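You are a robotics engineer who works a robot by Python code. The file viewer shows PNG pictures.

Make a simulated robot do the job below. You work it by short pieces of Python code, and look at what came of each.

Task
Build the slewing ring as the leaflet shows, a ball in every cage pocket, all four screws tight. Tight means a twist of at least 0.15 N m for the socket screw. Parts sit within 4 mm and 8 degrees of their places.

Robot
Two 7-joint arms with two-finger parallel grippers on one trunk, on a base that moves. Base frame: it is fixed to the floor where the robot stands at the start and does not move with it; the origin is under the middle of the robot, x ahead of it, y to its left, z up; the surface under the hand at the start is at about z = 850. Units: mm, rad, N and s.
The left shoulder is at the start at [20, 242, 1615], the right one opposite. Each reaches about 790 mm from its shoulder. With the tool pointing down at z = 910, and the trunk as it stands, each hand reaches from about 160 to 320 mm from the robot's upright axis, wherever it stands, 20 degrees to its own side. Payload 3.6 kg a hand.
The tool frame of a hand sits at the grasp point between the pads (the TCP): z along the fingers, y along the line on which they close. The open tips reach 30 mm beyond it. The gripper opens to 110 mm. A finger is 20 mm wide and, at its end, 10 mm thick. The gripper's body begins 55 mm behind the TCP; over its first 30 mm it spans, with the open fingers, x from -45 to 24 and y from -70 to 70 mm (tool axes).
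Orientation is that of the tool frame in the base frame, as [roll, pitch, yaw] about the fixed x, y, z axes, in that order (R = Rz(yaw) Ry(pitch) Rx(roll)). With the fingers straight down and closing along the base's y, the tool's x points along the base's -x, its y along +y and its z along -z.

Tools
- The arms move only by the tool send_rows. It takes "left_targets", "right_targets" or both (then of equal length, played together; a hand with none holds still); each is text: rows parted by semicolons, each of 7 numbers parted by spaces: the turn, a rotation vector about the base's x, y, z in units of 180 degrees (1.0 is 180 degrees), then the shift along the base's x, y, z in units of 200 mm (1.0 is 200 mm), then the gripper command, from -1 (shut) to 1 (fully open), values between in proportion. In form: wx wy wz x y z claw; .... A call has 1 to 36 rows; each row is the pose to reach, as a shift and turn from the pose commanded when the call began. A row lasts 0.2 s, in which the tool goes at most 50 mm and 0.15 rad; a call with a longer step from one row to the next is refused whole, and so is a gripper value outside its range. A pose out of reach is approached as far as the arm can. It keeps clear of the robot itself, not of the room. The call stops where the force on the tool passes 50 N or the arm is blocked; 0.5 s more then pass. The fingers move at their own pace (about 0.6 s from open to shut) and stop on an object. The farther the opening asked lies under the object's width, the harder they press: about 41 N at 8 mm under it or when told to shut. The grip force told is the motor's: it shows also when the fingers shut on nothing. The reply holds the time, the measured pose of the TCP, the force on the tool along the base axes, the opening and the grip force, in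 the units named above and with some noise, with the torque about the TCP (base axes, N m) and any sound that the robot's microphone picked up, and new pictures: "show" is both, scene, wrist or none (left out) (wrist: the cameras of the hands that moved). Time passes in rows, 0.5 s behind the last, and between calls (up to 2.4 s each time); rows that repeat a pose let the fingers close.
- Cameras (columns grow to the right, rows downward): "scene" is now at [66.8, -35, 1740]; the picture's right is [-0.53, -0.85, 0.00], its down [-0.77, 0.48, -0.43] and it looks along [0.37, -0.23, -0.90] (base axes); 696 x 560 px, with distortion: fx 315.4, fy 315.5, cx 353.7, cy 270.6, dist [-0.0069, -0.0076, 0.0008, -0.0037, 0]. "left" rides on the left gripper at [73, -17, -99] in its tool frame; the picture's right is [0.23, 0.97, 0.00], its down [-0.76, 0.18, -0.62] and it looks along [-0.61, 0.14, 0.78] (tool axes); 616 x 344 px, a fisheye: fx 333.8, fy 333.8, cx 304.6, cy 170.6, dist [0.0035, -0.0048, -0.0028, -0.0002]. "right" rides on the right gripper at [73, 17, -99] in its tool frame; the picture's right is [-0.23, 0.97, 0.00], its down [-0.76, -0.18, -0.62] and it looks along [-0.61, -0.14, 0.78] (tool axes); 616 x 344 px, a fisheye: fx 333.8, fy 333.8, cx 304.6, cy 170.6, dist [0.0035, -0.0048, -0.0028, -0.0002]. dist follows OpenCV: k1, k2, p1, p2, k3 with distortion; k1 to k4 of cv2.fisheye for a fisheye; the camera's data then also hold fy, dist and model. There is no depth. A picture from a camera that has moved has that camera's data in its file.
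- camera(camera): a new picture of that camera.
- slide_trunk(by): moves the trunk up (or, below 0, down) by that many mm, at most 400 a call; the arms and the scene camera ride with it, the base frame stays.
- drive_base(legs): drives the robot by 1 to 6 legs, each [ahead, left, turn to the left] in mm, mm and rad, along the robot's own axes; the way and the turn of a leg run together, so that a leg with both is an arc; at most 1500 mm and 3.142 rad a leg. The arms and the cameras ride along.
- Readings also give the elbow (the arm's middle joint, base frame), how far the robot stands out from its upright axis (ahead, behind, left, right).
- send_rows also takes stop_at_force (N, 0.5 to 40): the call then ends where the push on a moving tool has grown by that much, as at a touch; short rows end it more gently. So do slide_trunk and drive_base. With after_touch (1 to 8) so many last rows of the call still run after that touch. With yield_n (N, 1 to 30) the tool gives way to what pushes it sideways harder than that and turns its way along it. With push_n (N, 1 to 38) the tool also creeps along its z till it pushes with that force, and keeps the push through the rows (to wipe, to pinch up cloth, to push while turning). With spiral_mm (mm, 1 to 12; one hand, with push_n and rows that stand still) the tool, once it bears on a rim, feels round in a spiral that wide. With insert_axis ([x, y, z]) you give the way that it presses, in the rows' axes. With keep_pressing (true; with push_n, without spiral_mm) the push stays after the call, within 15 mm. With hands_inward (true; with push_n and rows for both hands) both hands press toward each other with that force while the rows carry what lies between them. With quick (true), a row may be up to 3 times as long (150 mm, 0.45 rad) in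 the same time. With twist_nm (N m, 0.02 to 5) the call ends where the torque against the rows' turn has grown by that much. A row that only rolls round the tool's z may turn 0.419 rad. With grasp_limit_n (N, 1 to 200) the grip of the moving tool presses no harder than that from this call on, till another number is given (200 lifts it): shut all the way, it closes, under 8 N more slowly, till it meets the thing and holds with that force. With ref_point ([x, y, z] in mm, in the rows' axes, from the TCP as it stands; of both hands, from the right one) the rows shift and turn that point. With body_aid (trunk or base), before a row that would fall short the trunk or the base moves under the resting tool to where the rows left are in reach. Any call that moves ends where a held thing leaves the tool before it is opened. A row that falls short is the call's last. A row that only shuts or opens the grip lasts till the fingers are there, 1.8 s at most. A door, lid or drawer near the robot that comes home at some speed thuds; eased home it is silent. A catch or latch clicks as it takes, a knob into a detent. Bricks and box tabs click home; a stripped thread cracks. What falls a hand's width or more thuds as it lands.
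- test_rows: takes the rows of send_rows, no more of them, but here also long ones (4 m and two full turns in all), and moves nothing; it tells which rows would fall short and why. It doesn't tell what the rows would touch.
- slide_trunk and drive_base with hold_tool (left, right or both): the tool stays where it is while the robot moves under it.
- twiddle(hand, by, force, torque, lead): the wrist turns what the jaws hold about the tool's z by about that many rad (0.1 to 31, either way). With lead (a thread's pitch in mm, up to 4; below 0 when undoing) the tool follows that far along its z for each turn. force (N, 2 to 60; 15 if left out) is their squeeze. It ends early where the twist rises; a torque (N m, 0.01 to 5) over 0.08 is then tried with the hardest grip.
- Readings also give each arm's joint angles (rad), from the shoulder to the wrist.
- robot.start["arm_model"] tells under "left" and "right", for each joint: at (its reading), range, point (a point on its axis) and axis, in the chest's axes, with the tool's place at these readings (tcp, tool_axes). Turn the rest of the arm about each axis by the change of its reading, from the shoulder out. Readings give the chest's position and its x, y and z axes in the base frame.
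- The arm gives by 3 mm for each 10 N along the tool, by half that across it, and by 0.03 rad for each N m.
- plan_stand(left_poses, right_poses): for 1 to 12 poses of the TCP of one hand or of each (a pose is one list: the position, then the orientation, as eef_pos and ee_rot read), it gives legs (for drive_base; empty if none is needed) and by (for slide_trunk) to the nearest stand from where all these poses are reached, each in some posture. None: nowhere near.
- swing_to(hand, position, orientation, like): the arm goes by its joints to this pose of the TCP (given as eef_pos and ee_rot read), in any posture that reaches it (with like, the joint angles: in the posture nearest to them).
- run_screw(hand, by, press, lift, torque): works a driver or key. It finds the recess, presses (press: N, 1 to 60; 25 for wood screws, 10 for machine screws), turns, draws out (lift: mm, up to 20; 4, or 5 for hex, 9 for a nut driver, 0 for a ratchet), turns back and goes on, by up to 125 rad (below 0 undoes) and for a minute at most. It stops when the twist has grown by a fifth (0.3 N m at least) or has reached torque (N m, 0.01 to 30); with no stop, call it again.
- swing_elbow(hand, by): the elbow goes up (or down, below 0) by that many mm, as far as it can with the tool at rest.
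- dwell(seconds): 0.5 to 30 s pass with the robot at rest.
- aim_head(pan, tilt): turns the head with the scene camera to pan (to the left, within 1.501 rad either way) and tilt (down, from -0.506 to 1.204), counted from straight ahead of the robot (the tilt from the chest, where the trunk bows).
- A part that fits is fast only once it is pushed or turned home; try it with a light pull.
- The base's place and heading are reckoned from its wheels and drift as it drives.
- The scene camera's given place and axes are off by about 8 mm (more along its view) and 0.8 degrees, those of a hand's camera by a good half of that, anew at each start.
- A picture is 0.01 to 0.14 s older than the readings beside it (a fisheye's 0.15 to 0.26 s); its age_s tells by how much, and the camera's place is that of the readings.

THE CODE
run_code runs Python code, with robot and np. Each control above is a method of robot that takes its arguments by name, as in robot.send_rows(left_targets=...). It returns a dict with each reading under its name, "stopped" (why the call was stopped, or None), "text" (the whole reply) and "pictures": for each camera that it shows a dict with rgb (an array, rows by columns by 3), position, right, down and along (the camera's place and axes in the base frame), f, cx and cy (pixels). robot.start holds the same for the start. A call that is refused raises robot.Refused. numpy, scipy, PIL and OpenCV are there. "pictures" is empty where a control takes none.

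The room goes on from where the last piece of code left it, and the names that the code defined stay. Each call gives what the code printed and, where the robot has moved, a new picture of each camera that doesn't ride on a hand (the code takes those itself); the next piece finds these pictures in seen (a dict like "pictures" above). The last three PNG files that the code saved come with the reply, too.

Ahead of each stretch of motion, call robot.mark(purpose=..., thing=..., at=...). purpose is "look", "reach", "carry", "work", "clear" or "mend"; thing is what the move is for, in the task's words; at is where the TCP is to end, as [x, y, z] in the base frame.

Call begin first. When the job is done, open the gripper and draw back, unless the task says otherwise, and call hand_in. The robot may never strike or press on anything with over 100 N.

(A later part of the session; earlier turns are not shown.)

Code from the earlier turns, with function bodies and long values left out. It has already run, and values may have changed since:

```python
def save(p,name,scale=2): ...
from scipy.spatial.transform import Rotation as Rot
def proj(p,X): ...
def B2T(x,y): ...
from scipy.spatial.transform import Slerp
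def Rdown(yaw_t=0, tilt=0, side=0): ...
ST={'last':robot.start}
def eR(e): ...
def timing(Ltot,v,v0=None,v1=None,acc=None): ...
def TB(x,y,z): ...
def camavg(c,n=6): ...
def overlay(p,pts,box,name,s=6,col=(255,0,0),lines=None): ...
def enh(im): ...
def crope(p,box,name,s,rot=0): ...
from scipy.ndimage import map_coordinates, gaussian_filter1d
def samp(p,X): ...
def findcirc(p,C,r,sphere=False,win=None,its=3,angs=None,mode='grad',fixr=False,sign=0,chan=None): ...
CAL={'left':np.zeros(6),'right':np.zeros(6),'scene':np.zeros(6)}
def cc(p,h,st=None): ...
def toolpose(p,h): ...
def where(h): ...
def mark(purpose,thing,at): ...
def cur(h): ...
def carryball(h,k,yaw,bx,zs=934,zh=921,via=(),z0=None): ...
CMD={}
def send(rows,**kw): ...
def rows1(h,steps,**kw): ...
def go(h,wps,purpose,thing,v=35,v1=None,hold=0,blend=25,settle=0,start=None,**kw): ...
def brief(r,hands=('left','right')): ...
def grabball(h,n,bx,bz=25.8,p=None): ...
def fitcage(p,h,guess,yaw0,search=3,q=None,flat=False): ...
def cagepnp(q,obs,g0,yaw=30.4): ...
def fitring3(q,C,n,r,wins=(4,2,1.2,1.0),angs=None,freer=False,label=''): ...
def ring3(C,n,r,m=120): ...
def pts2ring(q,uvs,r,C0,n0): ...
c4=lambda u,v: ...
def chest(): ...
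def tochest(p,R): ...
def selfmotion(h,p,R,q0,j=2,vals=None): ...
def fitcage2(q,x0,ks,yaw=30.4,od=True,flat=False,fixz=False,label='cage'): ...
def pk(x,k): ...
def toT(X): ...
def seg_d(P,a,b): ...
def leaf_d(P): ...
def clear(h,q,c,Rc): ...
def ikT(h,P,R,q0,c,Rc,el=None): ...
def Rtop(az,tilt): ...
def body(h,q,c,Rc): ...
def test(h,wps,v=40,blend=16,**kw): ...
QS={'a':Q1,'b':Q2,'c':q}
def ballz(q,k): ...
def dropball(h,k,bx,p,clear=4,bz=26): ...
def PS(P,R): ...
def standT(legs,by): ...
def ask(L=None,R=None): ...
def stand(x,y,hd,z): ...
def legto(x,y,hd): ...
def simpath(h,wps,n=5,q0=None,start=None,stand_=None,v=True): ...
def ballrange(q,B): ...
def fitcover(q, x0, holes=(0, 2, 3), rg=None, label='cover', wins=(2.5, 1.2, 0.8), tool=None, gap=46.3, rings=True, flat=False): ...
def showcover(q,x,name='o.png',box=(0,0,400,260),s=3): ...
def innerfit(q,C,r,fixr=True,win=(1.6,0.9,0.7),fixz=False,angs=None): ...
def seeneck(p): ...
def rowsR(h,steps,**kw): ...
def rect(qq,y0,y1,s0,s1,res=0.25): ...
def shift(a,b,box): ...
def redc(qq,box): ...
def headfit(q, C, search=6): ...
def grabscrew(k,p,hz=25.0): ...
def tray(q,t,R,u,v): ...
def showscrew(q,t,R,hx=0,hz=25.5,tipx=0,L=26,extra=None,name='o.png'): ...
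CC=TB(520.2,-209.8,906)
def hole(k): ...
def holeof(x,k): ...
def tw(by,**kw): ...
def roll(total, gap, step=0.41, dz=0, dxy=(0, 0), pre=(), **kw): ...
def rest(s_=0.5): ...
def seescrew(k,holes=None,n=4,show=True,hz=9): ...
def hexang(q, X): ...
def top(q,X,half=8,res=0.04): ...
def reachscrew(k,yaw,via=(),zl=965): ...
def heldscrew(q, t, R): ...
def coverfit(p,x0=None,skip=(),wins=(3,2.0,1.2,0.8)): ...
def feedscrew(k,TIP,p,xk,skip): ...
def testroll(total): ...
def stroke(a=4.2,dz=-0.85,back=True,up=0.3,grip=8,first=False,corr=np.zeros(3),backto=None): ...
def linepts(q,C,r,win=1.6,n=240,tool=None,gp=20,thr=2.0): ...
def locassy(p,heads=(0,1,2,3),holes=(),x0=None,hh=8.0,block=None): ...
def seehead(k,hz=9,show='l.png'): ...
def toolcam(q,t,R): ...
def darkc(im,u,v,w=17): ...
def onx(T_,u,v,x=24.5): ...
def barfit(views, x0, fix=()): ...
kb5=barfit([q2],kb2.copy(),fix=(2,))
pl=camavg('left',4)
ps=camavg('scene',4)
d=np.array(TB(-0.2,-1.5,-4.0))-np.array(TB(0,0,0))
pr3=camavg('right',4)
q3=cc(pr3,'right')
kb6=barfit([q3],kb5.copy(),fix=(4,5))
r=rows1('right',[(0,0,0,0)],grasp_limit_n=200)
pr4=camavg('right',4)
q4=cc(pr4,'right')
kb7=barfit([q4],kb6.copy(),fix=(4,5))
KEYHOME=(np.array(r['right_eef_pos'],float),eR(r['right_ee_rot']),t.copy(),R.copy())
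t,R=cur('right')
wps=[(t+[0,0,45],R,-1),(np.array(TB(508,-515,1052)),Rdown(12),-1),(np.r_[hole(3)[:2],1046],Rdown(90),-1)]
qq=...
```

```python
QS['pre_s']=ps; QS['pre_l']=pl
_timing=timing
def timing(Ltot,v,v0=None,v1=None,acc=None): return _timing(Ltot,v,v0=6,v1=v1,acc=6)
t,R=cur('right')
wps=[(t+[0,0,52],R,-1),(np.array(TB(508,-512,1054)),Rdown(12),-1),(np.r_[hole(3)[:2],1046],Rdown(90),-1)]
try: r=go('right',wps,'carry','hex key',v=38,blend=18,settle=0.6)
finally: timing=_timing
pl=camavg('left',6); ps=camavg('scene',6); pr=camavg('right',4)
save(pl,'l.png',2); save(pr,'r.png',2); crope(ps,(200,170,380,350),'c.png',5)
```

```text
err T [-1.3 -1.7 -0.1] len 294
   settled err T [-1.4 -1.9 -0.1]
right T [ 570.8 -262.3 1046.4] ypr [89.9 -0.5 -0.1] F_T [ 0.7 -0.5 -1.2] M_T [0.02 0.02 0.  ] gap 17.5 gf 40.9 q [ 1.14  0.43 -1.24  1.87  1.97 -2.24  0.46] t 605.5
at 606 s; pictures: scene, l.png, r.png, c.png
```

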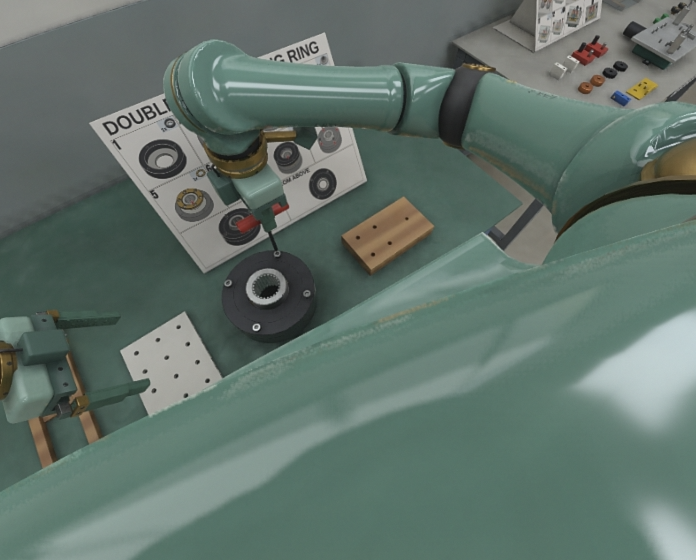

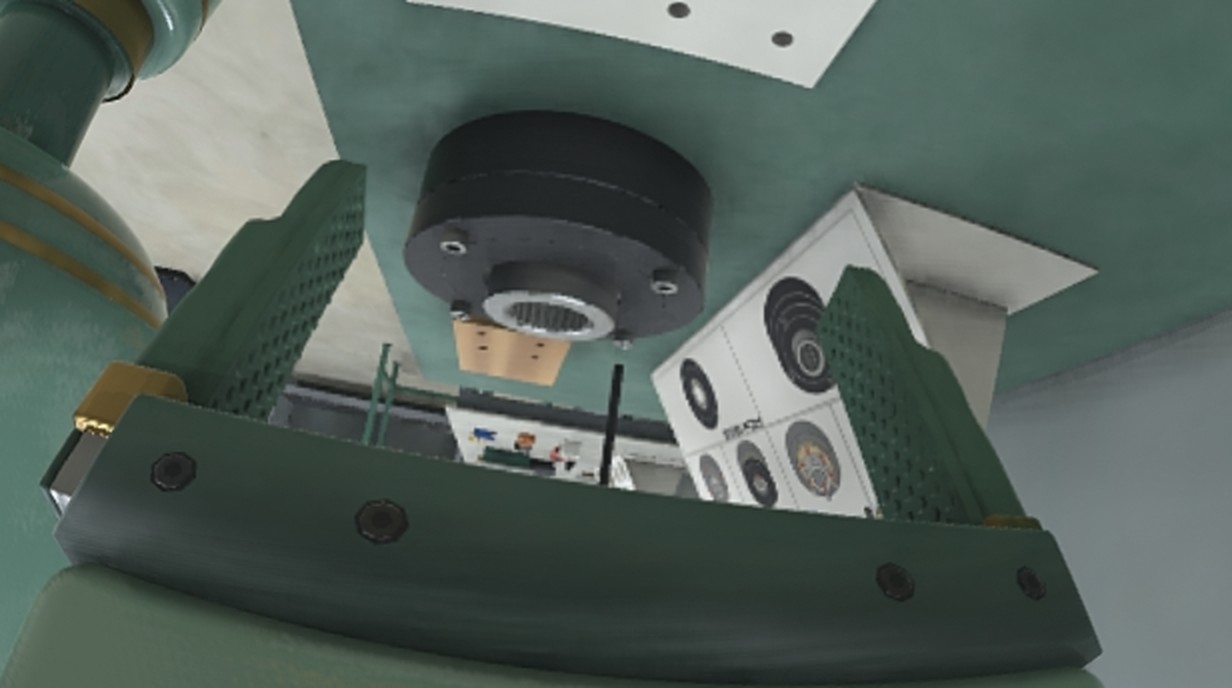

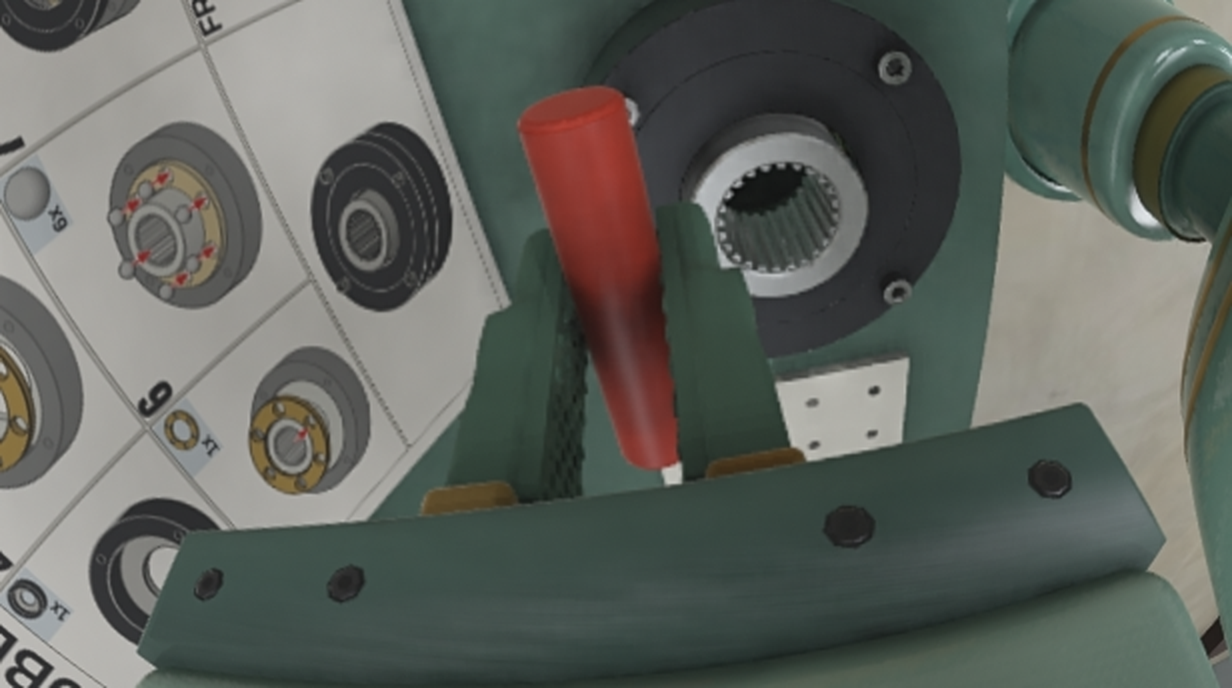

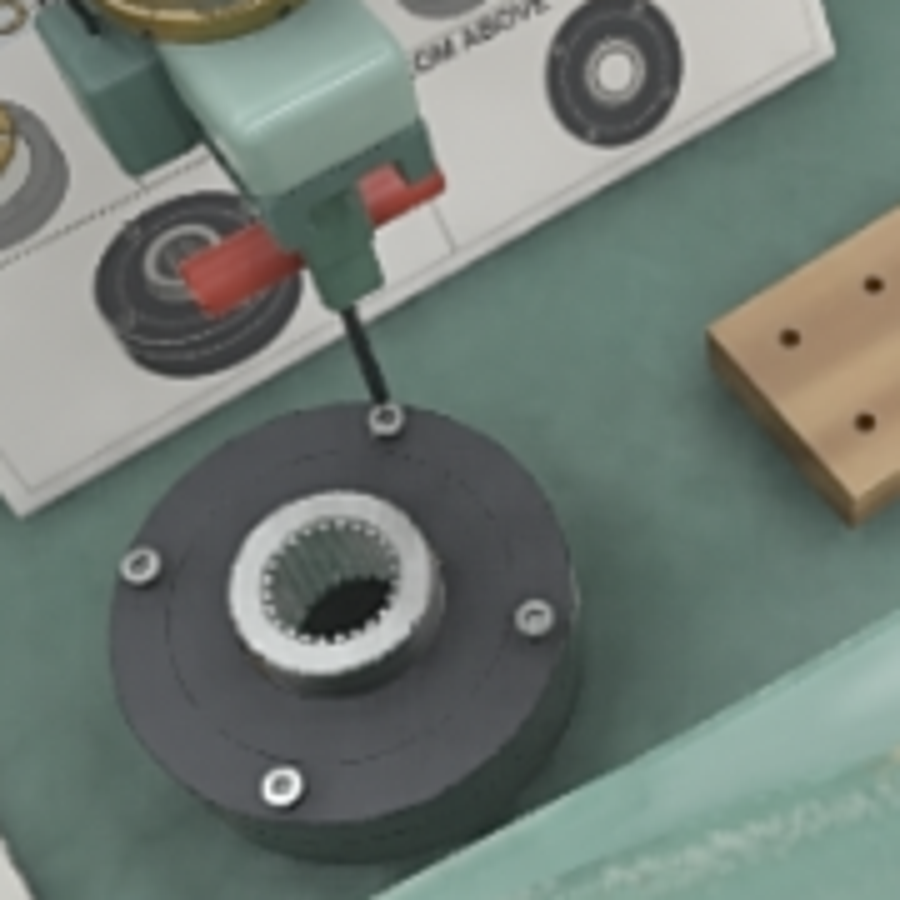

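```python
print(CAL.keys())
ql=cc(pl,'left'); qr=cc(pr,'right')
try: qs=cc(ps,'scene')
except Exception as e: print('scene',e); qs=ps
t,R=toolpose(pr,'right'); print('tool T',toT(t),'z axis T',toT(t+R[:,2]*100)-toT(t))
HZ=914.6
for nm,qq in(('left',ql),('right',qr),('scene',qs)):
    for k in range(4):
        H=np.r_[hole(k)[:2],HZ]
        try:
            o=headfit(qq,H,6)
            print(nm,k,np.round(toT(o['C']),1),'nom',np.round(toT(H),1),'r %.2f inl %.2f'%(o['r'],o['inl']),np.round(o['uv'],1))
        except Exception as e: print(nm,k,'fail')
ax=np.array([t+R[:,2]*s_ for s_ in np.arange(30,135,5)])
q_=dict(ql); q_['rgb']=enh(ql['rgb']); overlay(q_,np.r_[ax,[np.r_[hole(3)[:2],HZ]]],(280,155,340,250),'a.png',10)
overlay(qs,np.r_[ax,[np.r_[hole(3)[:2],HZ]]],(255,220,300,265),'b.png',20)
```

```text
dict_keys(['left', 'right', 'scene'])
tool T [ 572.03258658 -262.64476147 1046.31799693] z axis T [  0.16955651   0.81095027 -99.99656799]
left 0 [ 570.1 -161.3  914.6] nom [ 570.7 -158.4  914.6] r 6.96 inl 0.90 [331.7 143.5]
left 1 [ 467.3 -162.2  914.6] nom [ 468.8 -159.3  914.6] r 6.73 inl 0.79 [226.2 123.6]
left 2 [ 468.2 -266.1  914.6] nom [ 469.7 -261.2  914.6] r 6.55 inl 0.92 [229.8 157.4]
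left 3 [ 570.6 -263.2  914.6] nom [ 571.6 -260.3  914.6] r 6.20 inl 0.94 [310.8 171.7]
right 0 [ 569.6 -157.5  914.6] nom [ 570.7 -158.4  914.6] r 6.08 inl 0.58 [337.8 166.1]
right 1 [ 469.3 -158.1  914.6] nom [ 468.8 -159.3  914.6] r 6.54 inl 0.77 [448.4 145.8]
right 2 [ 469.7 -259.8  914.6] nom [ 469.7 -261.2  914.6] r 6.54 inl 1.00 [447.1  33.6]
right 3 [ 571.5 -259.3  914.6] nom [ 571.6 -260.3  914.6] r 6.16 inl 0.62 [310.2  56.5]
scene 0 [ 570.3 -158.4  914.6] nom [ 570.7 -158.4  914.6] r 6.48 inl 1.00 [227.6 282.5]
scene 1 [ 468.3 -159.   914.6] nom [ 468.8 -159.3  914.6] r 6.34 inl 1.00 [255.9 326.8]
scene 2 [ 469.8 -260.7  914.6] nom [ 469.7 -261.2  914.6] r 6.49 inl 1.00 [306.3 292.9]
scene 3 [ 570.5 -260.   914.6] nom [ 571.6 -260.3  914.6] r 6.47 inl 1.00 [276.7 253.3]
at 606 s; pictures: a.png, b.png
```

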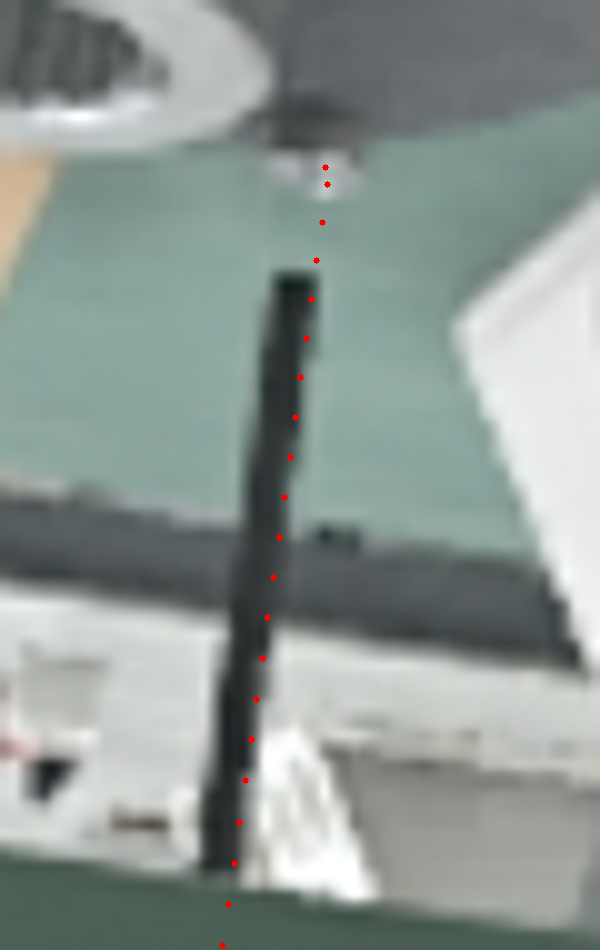

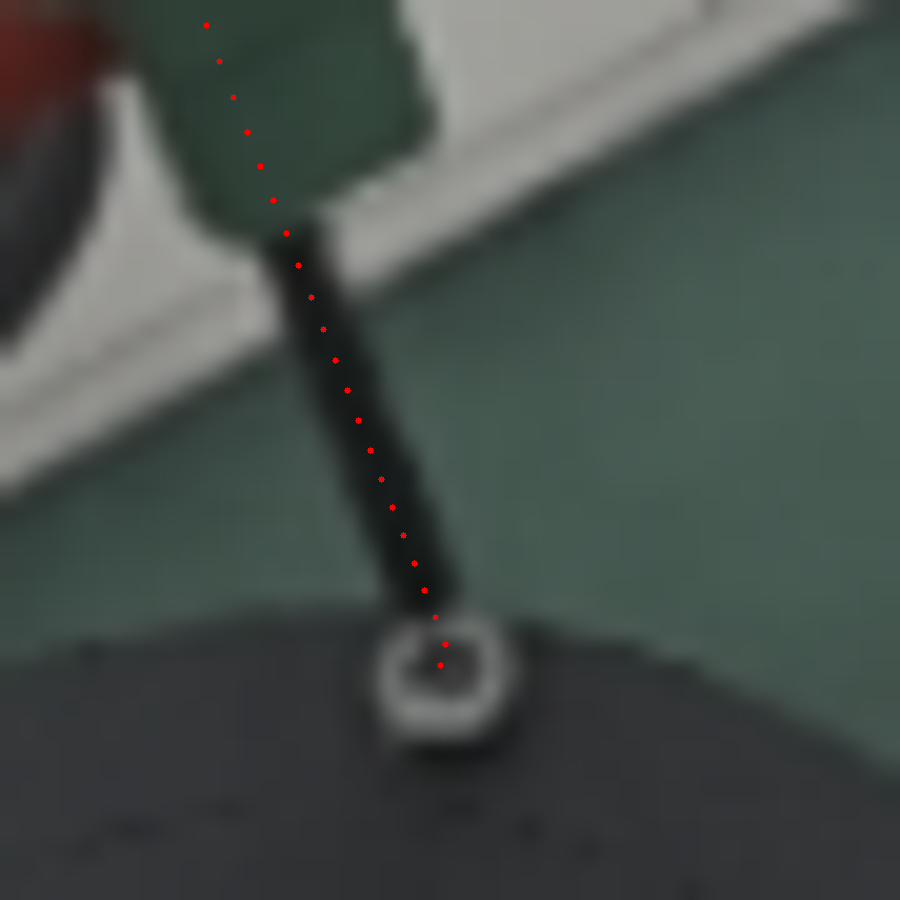

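```python
KL=117.0
def shaftoff(q,t,R,ss,v=False):
    out=[]; A=R[:,2]; n=np.cross(A,t+A*100-q['position']); n/=np.linalg.norm(n); a=np.arange(-10,10.01,0.1)
    for s_ in ss:
        vv,ok=samp(q,t+A*s_+a[:,None]*n); g=(vv.mean(1)/255)**1.0
        j=gaussian_filter1d(g,12)[50:150].argmin()+50; lo=g[j]; mm=np.linalg.norm(t+A*s_-q['position'])/q['f']; w=int((3.3+1.3*mm)*10)
        if j-w<0 or j+w>=len(a): continue
        l_,r_=g[j-w],g[j+w]
        if min(l_,r_)-lo<8/255: continue
        i=j
        while g[i]<(lo+l_)/2: i-=1
        k=j
        while g[k]<(lo+r_)/2: k+=1
        if 4<a[k]-a[i]<8.5: out.append((s_,(a[i]+a[k])/2,a[k]-a[i]))
    out=np.array(out)
    if v: print(np.round(out,1).tolist())
    return n,out
def aim(k,pl,ps,pr,heads=None,v=False):
    t,R=toolpose(pr,'right'); A=R[:,2]; N=[];b=[]
    for nm,p_,ss in(('left',pl,np.arange(70,113,1.5)),('scene',ps,np.arange(72,108,1.5))):
        q_=cc(p_,nm); H=HEADS[nm][k]; n,o=shaftoff(q_,t,R,ss,v)
        if len(o)<4: print(nm,'no shaft'); continue
        sh=np.median(o[:,1]); tip=t+A*KL; e=n@(H-tip)-sh
        print(nm,'n',np.round(B2T(*n[:2]),2),'shaft off %.2f (sd %.2f, n=%d, w %.1f)'%(sh,o[:,1].std(),len(o),np.median(o[:,2])),'head-tip %.2f'%e); N.append(n[:2]); b.append(e)
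    d=np.linalg.solve(N,b) if len(N)==2 else None
    if d is not None: print('move tip by T',np.round(B2T(*d),2),'tip z %.1f'%(t+A*KL)[2])
    return d
HEADS={nm:[headfit(cc(QS[kk],nm),np.r_[hole(k)[:2],HZ],6)['C'] for k in range(4)] for nm,kk in(('left','pre_l'),('scene','pre_s'))}
for nm in HEADS: print(nm,[np.round(toT(x)[:2],1).tolist() for x in HEADS[nm]])
d=aim(3,pl,ps,pr,v=True)
print(ST['last']['chest position'])
```

```text
left [[570.6, -162.8], [467.5, -163.5], [468.2, -267.6], [570.8, -265.0]]
scene [[570.1, -158.4], [468.5, -159.0], [469.5, -260.7], [570.9, -260.0]]
[[70.0, 1.9, 5.9], [71.5, 1.7, 5.7], [73.0, 1.8, 5.5], [74.5, 2.0, 5.3], [76.0, 2.2, 5.2], [77.5, 2.2, 5.4], [79.0, 2.2, 5.8], [80.5, 2.1, 6.0], [82.0, 1.9, 5.8], [83.5, 1.7, 5.4], [85.0, 1.9, 5.5], [86.5, 2.0, 5.7], [88.0, 2.1, 5.6], [89.5, 2.3, 5.6], [91.0, 2.4, 5.6], [92.5, 2.4, 5.7], [94.0, 2.3, 6.2], [95.5, 2.1, 6.3], [97.0, 2.1, 6.0], [98.5, 1.9, 5.8], [100.0, 1.9, 5.7], [101.5, 2.1, 5.6], [103.0, 2.2, 5.7], [104.5, 2.4, 5.6], [106.0, 2.5, 5.6], [107.5, 2.5, 5.9], [109.0, 2.3, 6.1], [110.5, 2.2, 6.0], [112.0, 2.2, 5.8]]
left n [-0.99 -0.17] shaft off 2.15 (sd 0.21, n=29, w 5.7) head-tip -0.14
[[72.0, -0.4, 5.6], [73.5, -0.3, 5.8], [75.0, -0.4, 5.7], [76.5, -0.2, 5.9], [78.0, 0.1, 5.5], [79.5, 0.1, 5.6], [81.0, 0.1, 5.8], [82.5, 0.1, 6.0], [84.0, 0.0, 6.1], [85.5, -0.1, 5.9], [87.0, -0.2, 5.7], [88.5, -0.2, 5.7], [90.0, -0.2, 5.7], [91.5, -0.1, 5.7], [93.0, 0.0, 5.7], [94.5, -0.0, 5.8], [96.0, -0.0, 6.0], [97.5, 0.0, 6.3], [99.0, 0.0, 6.5], [100.5, -0.0, 6.6], [102.0, 0.0, 6.3], [103.5, -0.0, 6.2], [105.0, -0.0, 6.2], [106.5, 0.0, 6.5]]
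scene n [-0.22 -0.97] shaft off -0.00 (sd 0.14, n=24, w 5.8) head-tip -1.23
move tip by T [-0.08  1.28] tip z 929.3
[133.7, -210.1, 1315.1]
at 606 s; pictures: none, as the robot has not moved
```

```python
def vT(x,y,z): return np.array(TB(x,y,z))-np.array(TB(0,0,0))
def look3(k,show=True):
    pl=camavg('left',6); ps=camavg('scene',6); pr=camavg('right',4)
    for nm,p_ in(('left',pl),('scene',ps)):
        q_=cc(p_,nm); ref=REF[nm]; offs=[]
        for j in range(4):
            if j==k: continue
            o=headfit(q_,ref[j],4)
            if o and o['inl']>0.75 and abs(o['r']-6.5)<0.6: offs.append(o['C']-ref[j])
        m=np.median(offs,0) if offs else np.zeros(3); HEADS[nm]=[x+m for x in ref]; print(nm,'frame shift',np.round(B2T(*m[:2]),2),len(offs))
    d=aim(k,pl,ps,pr); t,R=toolpose(pr,'right'); qr=cc(pr,'right'); tip=t+R[:,2]*KL; offs=[]
    for j in range(4):
        if j==k: continue
        H=np.r_[hole(j)[:2],HZ]; uv=proj(qr,H)[0]
        if not(12<uv[1]<220 and 12<uv[0]<604): continue
        o=headfit(qr,H,4)
        if o and o['inl']>0.75 and abs(o['r']-6.5)<0.4: offs.append(o['C']-H)
    if offs: print('right cam: head - axis T',np.round(B2T(*(hole(k)+np.mean(offs,0)-tip)[:2]),2),len(offs))
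    if show:
        uv=proj(cc(pl,'left'),HEADS['left'][k])[0].astype(int); crope(pl,(uv[0]-30,uv[1]-22,uv[0]+30,uv[1]+38),'a.png',12,180)
        uv=proj(cc(ps,'scene'),HEADS['scene'][k])[0].astype(int); crope(ps,(uv[0]-25,uv[1]-30,uv[0]+25,uv[1]+15),'b.png',16)
    return d,pl,ps,pr
REF={nm:[x.copy() for x in HEADS[nm]] for nm in HEADS}
t,R=cur('right'); dd=vT(0,1.4,-9.0)
mark('reach','screw',t+dd)
r=rows1('right',[(*(dd*0.6),0),(*dd,0)]); r=rest(0.5); brief(r,['right'])
d,pl,ps,pr=look3(3)
```

```text
err T [-0.8 -1.4 -0.5] len 9
right T [ 571.5 -260.3 1037. ] ypr [89.7 -0.3  0. ] F_T [ 0.  -0.1 -0.7] M_T [-0.01  0.05  0.02] gap 17.5 gf 40.0 q [ 1.11  0.42 -1.24  1.86  1.94 -2.23  0.44] t 606.2
right T [ 571.5 -260.1 1037.1] ypr [90.  -0.5 -0. ] F_T [ 0.5  0.3 -1.2] M_T [0.01 0.   0.01] gap 17.5 gf 40.6 q [ 1.11  0.42 -1.24  1.86  1.94 -2.23  0.44] t 606.7
left frame shift [-0.27  1.17] 3
scene frame shift [0.22 0.13] 3
left n [-0.99 -0.17] shaft off 1.45 (sd 0.22, n=29, w 5.6) head-tip 0.88
scene n [-0.22 -0.98] shaft off 0.25 (sd 0.10, n=24, w 6.0) head-tip 0.61
move tip by T [-0.82 -0.44] tip z 920.5
right cam: head - axis T [-1.04  0.5 ] 2
at 607 s; pictures: scene, a.png, b.png
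```

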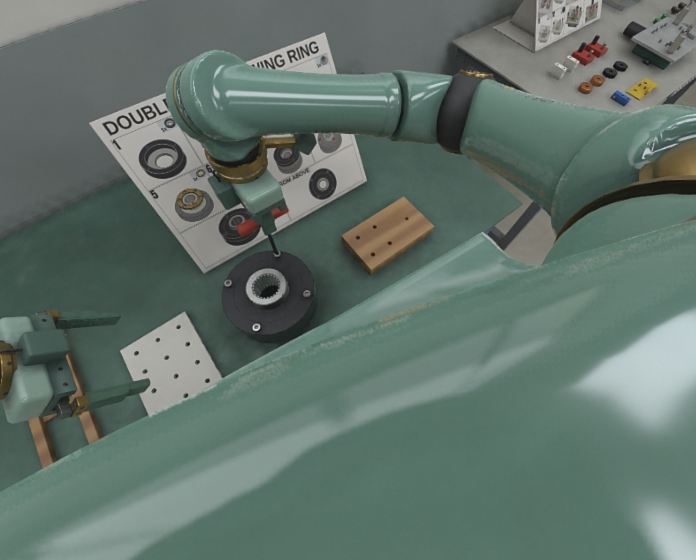

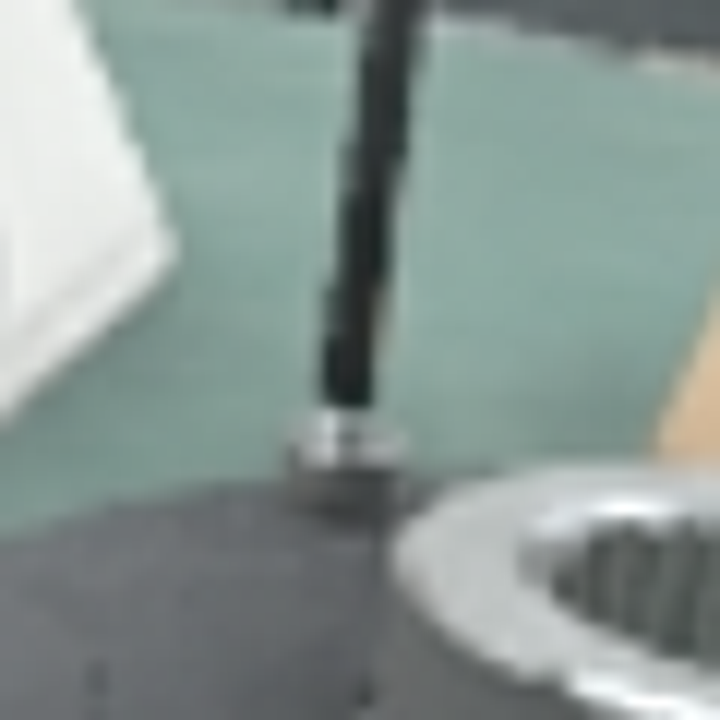

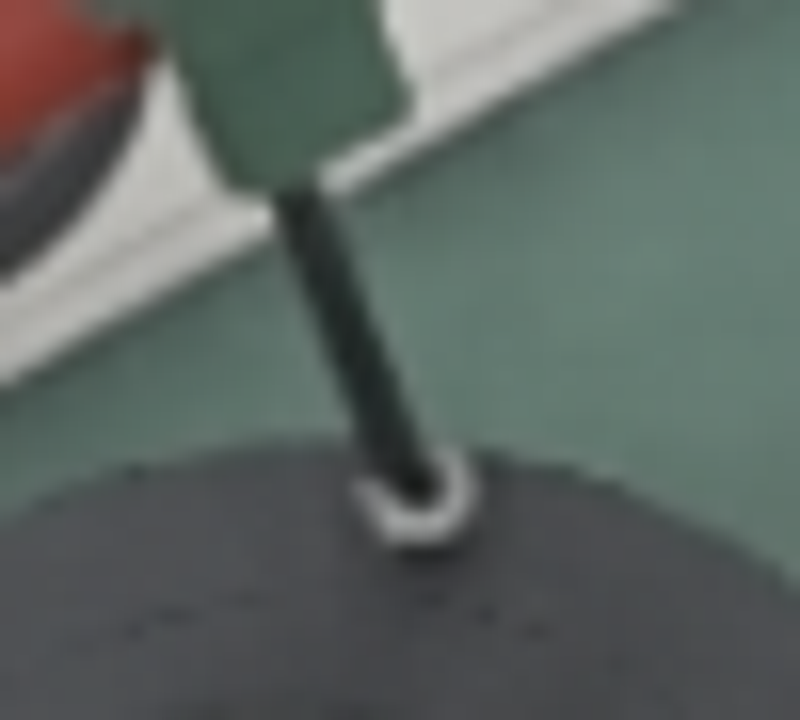

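```python
t,R=cur('right'); mark('work','screw',t+[0,0,-9])
r=robot.run_screw(hand='right',by=12,press=10,lift=5,torque=0.3); ST['last']=r; CMD.clear()
print(r['stopped']); brief(r,['right'])
print([l for l in r['text'].split('\n') if 'mean' in l or 'allow' in l])
```

```text
the twist has grown
right T [ 570.8 -258.2 1028. ] ypr [68.5  1.3 -1.2] F_T [-1.2  0.1  0.1] M_T [-0.07  0.06  0.04] gap 17.5 gf 41.0 q [ 1.18  0.42 -1.35  1.84  1.91 -2.14  0.81] t 624.4
   !! ['turned: 0.087', 'stopped: the twist has grown']
[]
at 624 s; pictures: scene
```

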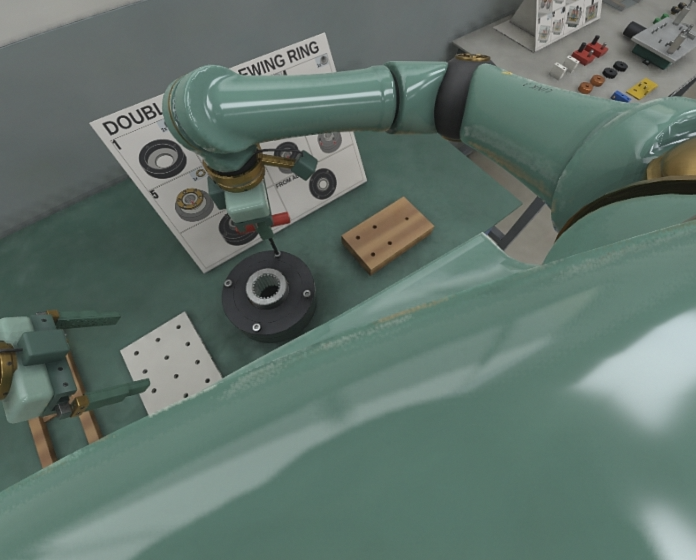

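```python
print(r['text']); print([k for k in r.keys()])
d,pl,ps,pr=look3(3); save(pr,'r.png',2)
t,R=toolpose(pr,'right'); print('tip T',toT(t+R[:,2]*KL))
```

```text
clock: 624.4
left_eef_pos: [494.3, -162.7, 1000.1]
left_ee_rot: [-3.141, 0.613, 1.224]
left_wrist_force: [-0.1, 1.3, -0.6]
left_moment: [-0.01, 0.0, 0.01]
left_finger_gap: 107.7
left_grasp_force: 0.0
left_joint angles: [1.585, 1.169, -2.122, 2.194, 1.744, -0.656, -0.468]
left_elbow: [500.2, 194.1, 1295.4]
right_eef_pos: [448.1, -437.9, 1028.0]
right_ee_rot: [-3.121, -0.022, -2.295]
right_wrist_force: [-1.1, 0.5, 0.1]
right_moment: [-0.05, 0.08, 0.04]
right_finger_gap: 17.5
right_grasp_force: 41.0
right_joint angles: [1.183, 0.419, -1.353, 1.843, 1.906, -2.138, 0.81]
right_elbow: [253.2, -643.8, 1193.9]
trunk travel left (down, up): [-430.0, 334.0]
robot x, y, heading: [114.2, -202.0, -0.44]
stands out: [462.0, 322.0, 592.0, 405.0]
chest position: [133.6, -209.9, 1315.0]
chest axes: [[0.9051, -0.4213, -0.057], [0.422, 0.9066, -0.0002], [0.0518, -0.0239, 0.9984]]
head pan, tilt: [-0.555, 1.122]
turned: 0.087
stopped: the twist has grown
['stopped', 'text', 'clock', 'left_eef_pos', 'left_ee_rot', 'left_wrist_force', 'left_moment', 'left_finger_gap', 'left_grasp_force', 'left_joint angles', 'left_elbow', 'right_eef_pos', 'right_ee_rot', 'right_wrist_force', 'right_moment', 'right_finger_gap', 'right_grasp_force', 'right_joint angles', 'right_elbow', 'trunk travel left (down, up)', 'robot x, y, heading', 'stands out', 'chest position', 'chest axes', 'head pan, tilt', 'turned', 'pictures']
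left frame shift [-0.24  1.32] 2
scene frame shift [0.08 0.1 ] 3
left n [-0.99 -0.17] shaft off 2.00 (sd 0.21, n=29, w 5.8) head-tip 0.43
scene n [-0.17 -0.99] shaft off -0.43 (sd 0.23, n=24, w 5.7) head-tip -0.35
move tip by T [-0.51  0.44] tip z 910.9
right cam: head - axis T [-3.47 -1.23] 2
tip T [ 572.59941263 -261.05892155  910.86309607]
at 624 s; pictures: a.png, b.png, r.png
```

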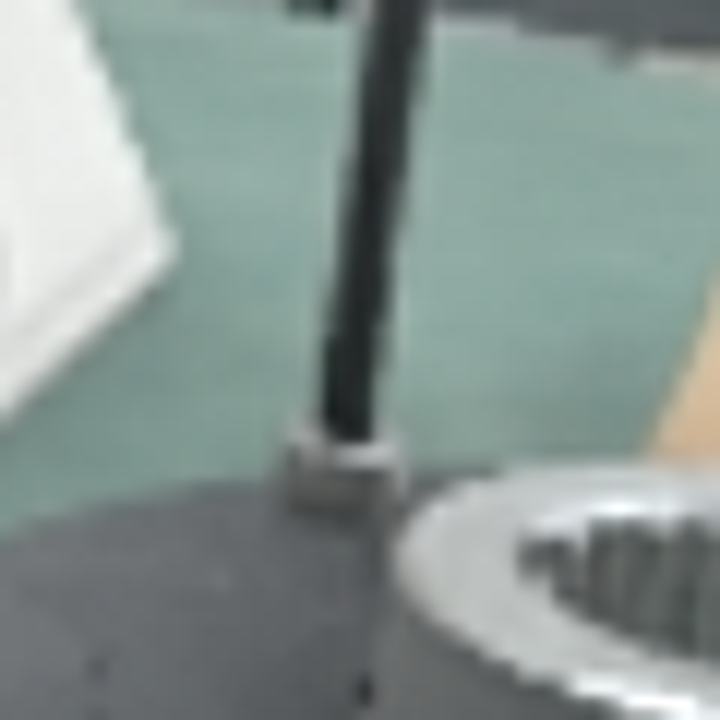

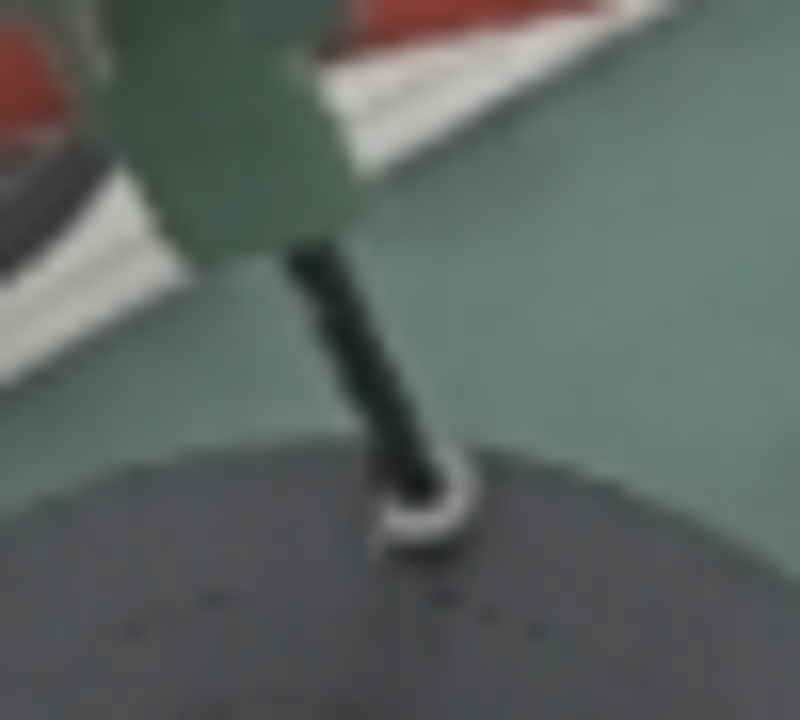

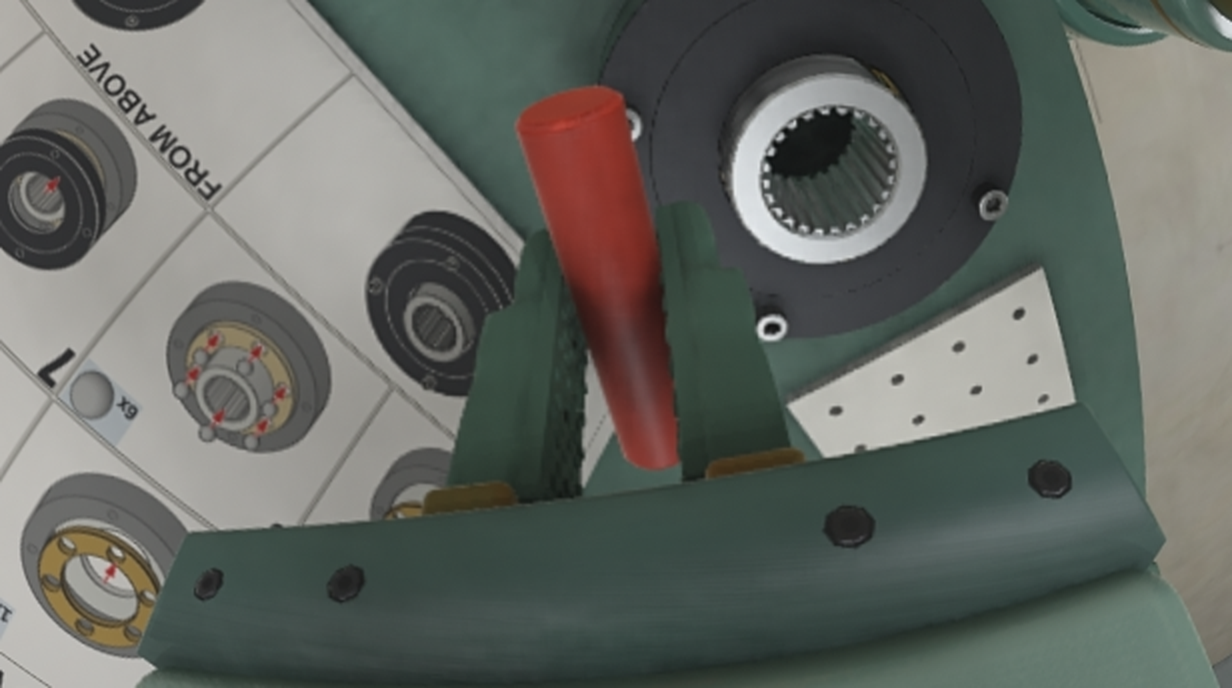

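```python
def twistcheck(step=0.008,n=22,tw=0.19):
    t,R=cur('right'); A=R[:,2]; y0=eR(ST['last']['right_ee_rot']); mark('work','screw',t)
    r=rowsR('right',[(A*step*(i+1),np.zeros(3),0) for i in range(n)],twist_nm=tw); CMD.clear()
    print('turned %.3f'%(Rot.from_matrix(eR(r['right_ee_rot'])@y0.T).as_rotvec()@A),'twist about the key %.3f'%(-np.array(r['right_moment'])@A))
    return r
r=twistcheck()
```

```text
right T [ 571.1 -257.9 1028.1] ypr [62.5  1.4 -1.2] F_T [-0.5 -1.3 -2.3] M_T [0.01 0.11 0.11] gap 17.5 gf 40.6 q [ 1.2   0.42 -1.37  1.84  1.91 -2.12  0.91] t 628.4
   !! ['stopped in row 16 (right hand): the torque grew by the amount asked; the commanded pose is now the measured one']
turned 0.104 twist about the key 0.113
at 628 s; pictures: scene
```

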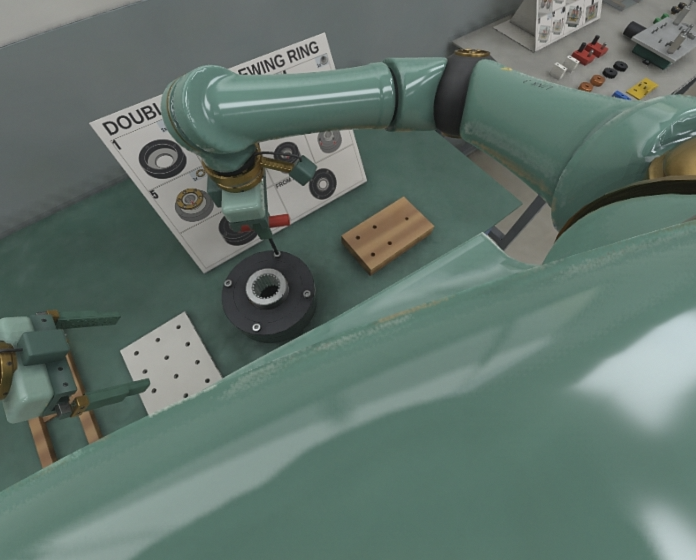

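```python
def hold_twist(a,n=2):
    t,R=cur('right'); A=R[:,2]; y0=eR(ST['last']['right_ee_rot']); mark('work','screw',t)
    r=rowsR('right',[(A*a*(i+1)/n,np.zeros(3),0) for i in range(n)]); CMD.clear()
    ms=[-np.array(r['right_moment'])@A]
    for i in range(5):
        rr=robot.camera(camera='right')
        if 'right_moment' in rr: ms.append(-np.array(rr['right_moment'])@A)
    print('turned %.3f'%(Rot.from_matrix(eR(r['right_ee_rot'])@y0.T).as_rotvec()@A),'twist',np.round(ms,3))
    return r
r=hold_twist(0.014)
```

```text
err T [-0.4 -0.5 -0.3] len 0
right T [ 571.3 -258.1 1028.1] ypr [62.1  1.4 -1.1] F_T [-0.1 -1.4  0.4] M_T [0.03 0.1  0.28] gap 17.5 gf 41.0 q [ 1.2   0.42 -1.37  1.83  1.91 -2.12  0.92] t 629.0
turned 0.008 twist [0.283]
at 629 s; pictures: scene
```

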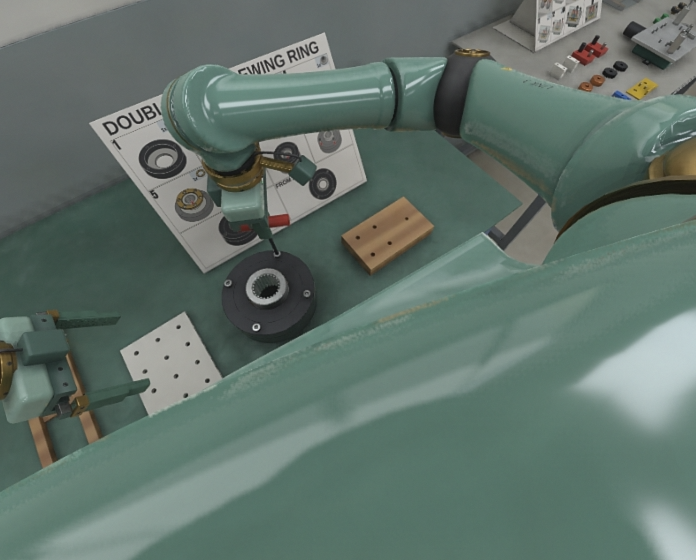

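```python
obs=[]
for nm,p_ in(('right',pr),('scene',ps),('left',pl)):
    q_=cc(p_,nm)
    for z_ in (925,930,935,940):
        o=findcirc(q_,np.r_[CC[:2],z_],34,win=5,sign=-1)
        if o: print(nm,z_,np.round(toT(o['C']),1),'r %.1f inl %.2f'%(o['r'],o['inl']))
```

```text
right 925 [ 519.9 -211.9  925. ] r 34.1 inl 0.83
right 930 [ 520.1 -214.5  930. ] r 33.2 inl 0.83
right 935 [ 519.2 -211.2  935. ] r 38.1 inl 0.25
right 940 [ 520.9 -209.8  940. ] r 34.0 inl 0.23
scene 925 [ 519.4 -209.8  925. ] r 34.9 inl 1.00
scene 930 [ 516.9 -209.6  930. ] r 34.5 inl 1.00
scene 935 [ 514.3 -209.5  935. ] r 34.2 inl 1.00
scene 940 [ 511.8 -209.3  940. ] r 33.8 inl 1.00
left 925 [ 519.6 -208.6  925. ] r 35.7 inl 0.58
left 930 [ 516.7 -211.1  930. ] r 30.9 inl 0.23
left 935 [ 520.3 -210.4  935. ] r 32.3 inl 0.27
left 940 [ 523.8 -212.7  940. ] r 35.8 inl 0.23
at 629 s; pictures: none, as the robot has not moved
```

```python
def toscrew(k,cross,back=0.04,off=(0.2,0.6),zt=1039.5):
    t,R=cur('right'); A=R[:,2]; Rb=Rot.from_rotvec(-A*back).as_matrix()@R
    H=hole(k)+vT(*off,0); H=np.r_[H[:2],zt]; zc=1061 if cross else 1050
    u=H-t; u[2]=0; u/=np.linalg.norm(u)
    sl=Slerp([0,1],Rot.from_matrix([Rb,Rdown(90)]))
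    wps=[(t-A*0.6,Rb,-1),(t-A*17,Rb,-1),(np.r_[(t+u*16)[:2],zc],sl(0.12).as_matrix(),-1),(np.r_[(H-u*14)[:2],zc],Rdown(90),-1),(H+[0,0,7],Rdown(90),-1),(H,Rdown(90),-1)]
    global timing
    def timing(Ltot,v,v0=None,v1=None,acc=None): return _timing(Ltot,v,v0=6,v1=4,acc=6)
    try: r=go('right',wps,'reach','screw',v=30,blend=6,settle=0.5)
    finally: timing=_timing
    return r
r=toscrew(1,True)
d,pl,ps,pr=look3(1)
```

```text
err T [-2.4  1.2 -0.3] len 143
   settled err T [-2.4  1.1  0. ]
right T [ 466.6 -157.6 1039.5] ypr [89.1 -0.2 -0.3] F_T [-0.4 -0.1 -0.4] M_T [-0.01 -0.03  0.01] gap 17.5 gf 41.3 q [ 1.21  0.18 -1.49  2.03  1.95 -2.18  0.92] t 631.9
left frame shift [-0.17  1.59] 3
scene frame shift [-0.04 -0.04] 1
left n [-0.99  0.13] shaft off 3.20 (sd 0.23, n=29, w 6.0) head-tip -2.83
scene n [ 0.16 -0.99] shaft off -1.05 (sd 0.32, n=21, w 5.1) head-tip 1.99
move tip by T [ 2.65 -1.59] tip z 922.2
right cam: head - axis T [ 1.24 -1.75] 1
at 632 s; pictures: scene, a.png, b.png
```

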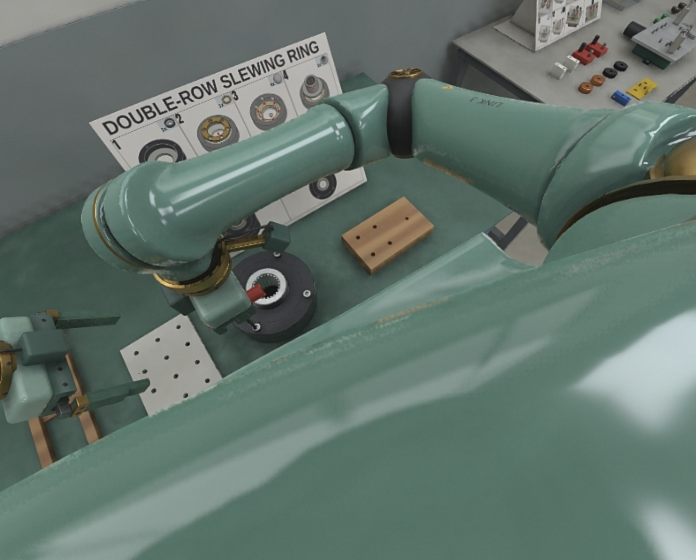

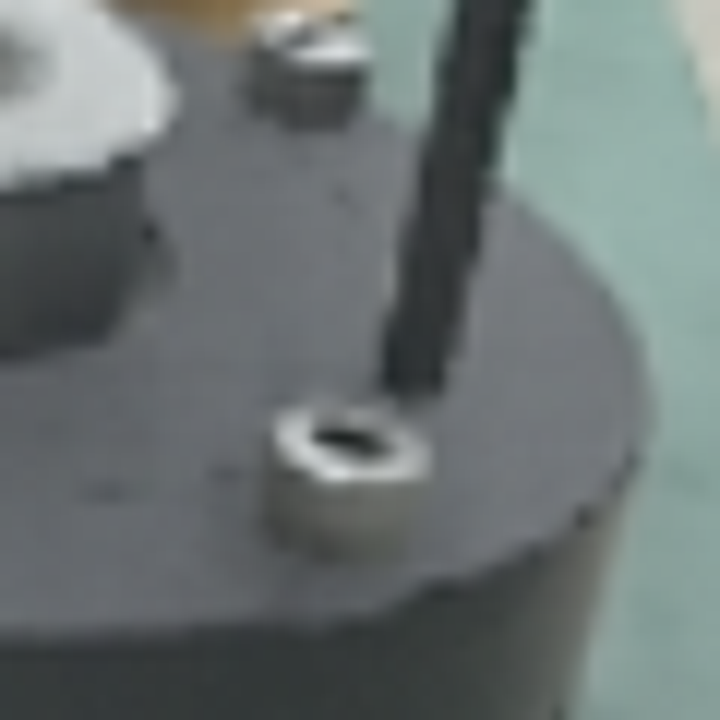

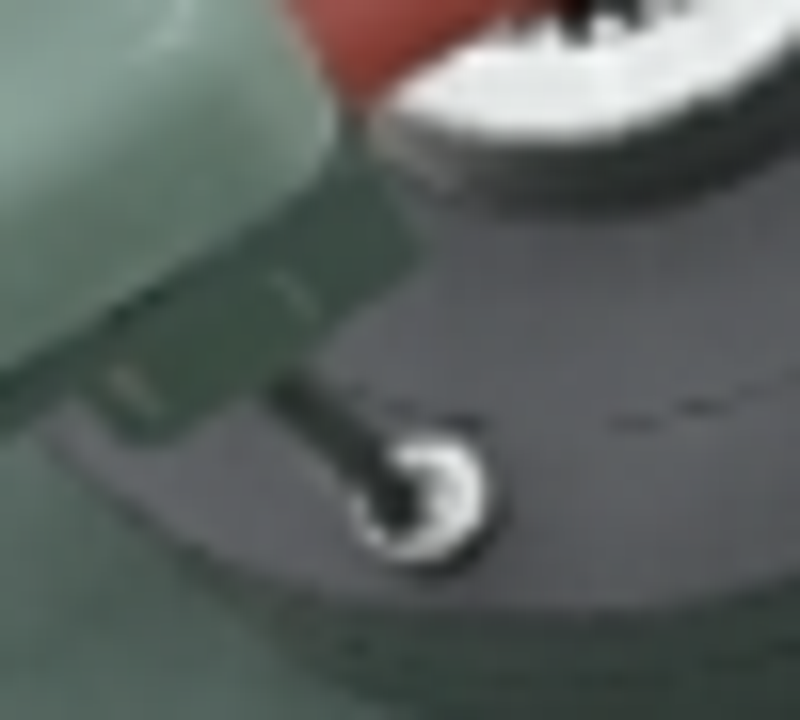

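```python
def nudge(k,dd):
    t,R=cur('right'); mark('reach','screw',t+dd)
    r=rows1('right',[(*dd,0)]); r=rest(0.5); brief(r,['right'])
    return look3(k)
def tighten(by=12):
    t,R=cur('right'); mark('work','screw',t+[0,0,-9])
    r=robot.run_screw(hand='right',by=by,press=10,lift=5,torque=0.3); ST['last']=r; CMD.clear()
    brief(r,['right']); return r
d,pl,ps,pr=nudge(1,vT(2.1,-1.3,-2.0))
if np.linalg.norm(d)<1.3: r=tighten()
```

```text
err T [-1.5 -0.3  0.6] len 3
right T [ 469.7 -160.3 1038.1] ypr [89.1 -0.2 -0.3] F_T [0.1 0.8 0.1] M_T [0.01 0.01 0.02] gap 17.5 gf 41.4 q [ 1.2   0.18 -1.49  2.02  1.95 -2.18  0.9 ] t 632.6
right T [ 469.6 -160.1 1038.2] ypr [89.1 -0.2 -0.3] F_T [ 0.1 -0.7 -0.4] M_T [ 0.02 -0.02  0.02] gap 17.5 gf 41.0 q [ 1.2   0.18 -1.49  2.02  1.95 -2.18  0.91] t 633.1
left frame shift [-0.3   1.27] 3
scene frame shift [-0.02 -0.19] 2
left n [-0.99  0.12] shaft off 2.45 (sd 0.22, n=29, w 5.9) head-tip 0.58
scene n [ 0.15 -0.99] shaft off 0.45 (sd 0.23, n=21, w 5.2) head-tip -1.33
move tip by T [-0.43  1.28] tip z 921.3
right cam: head - axis T [-1.45  1.29] 1
at 633 s; pictures: scene, a.png, b.png
```

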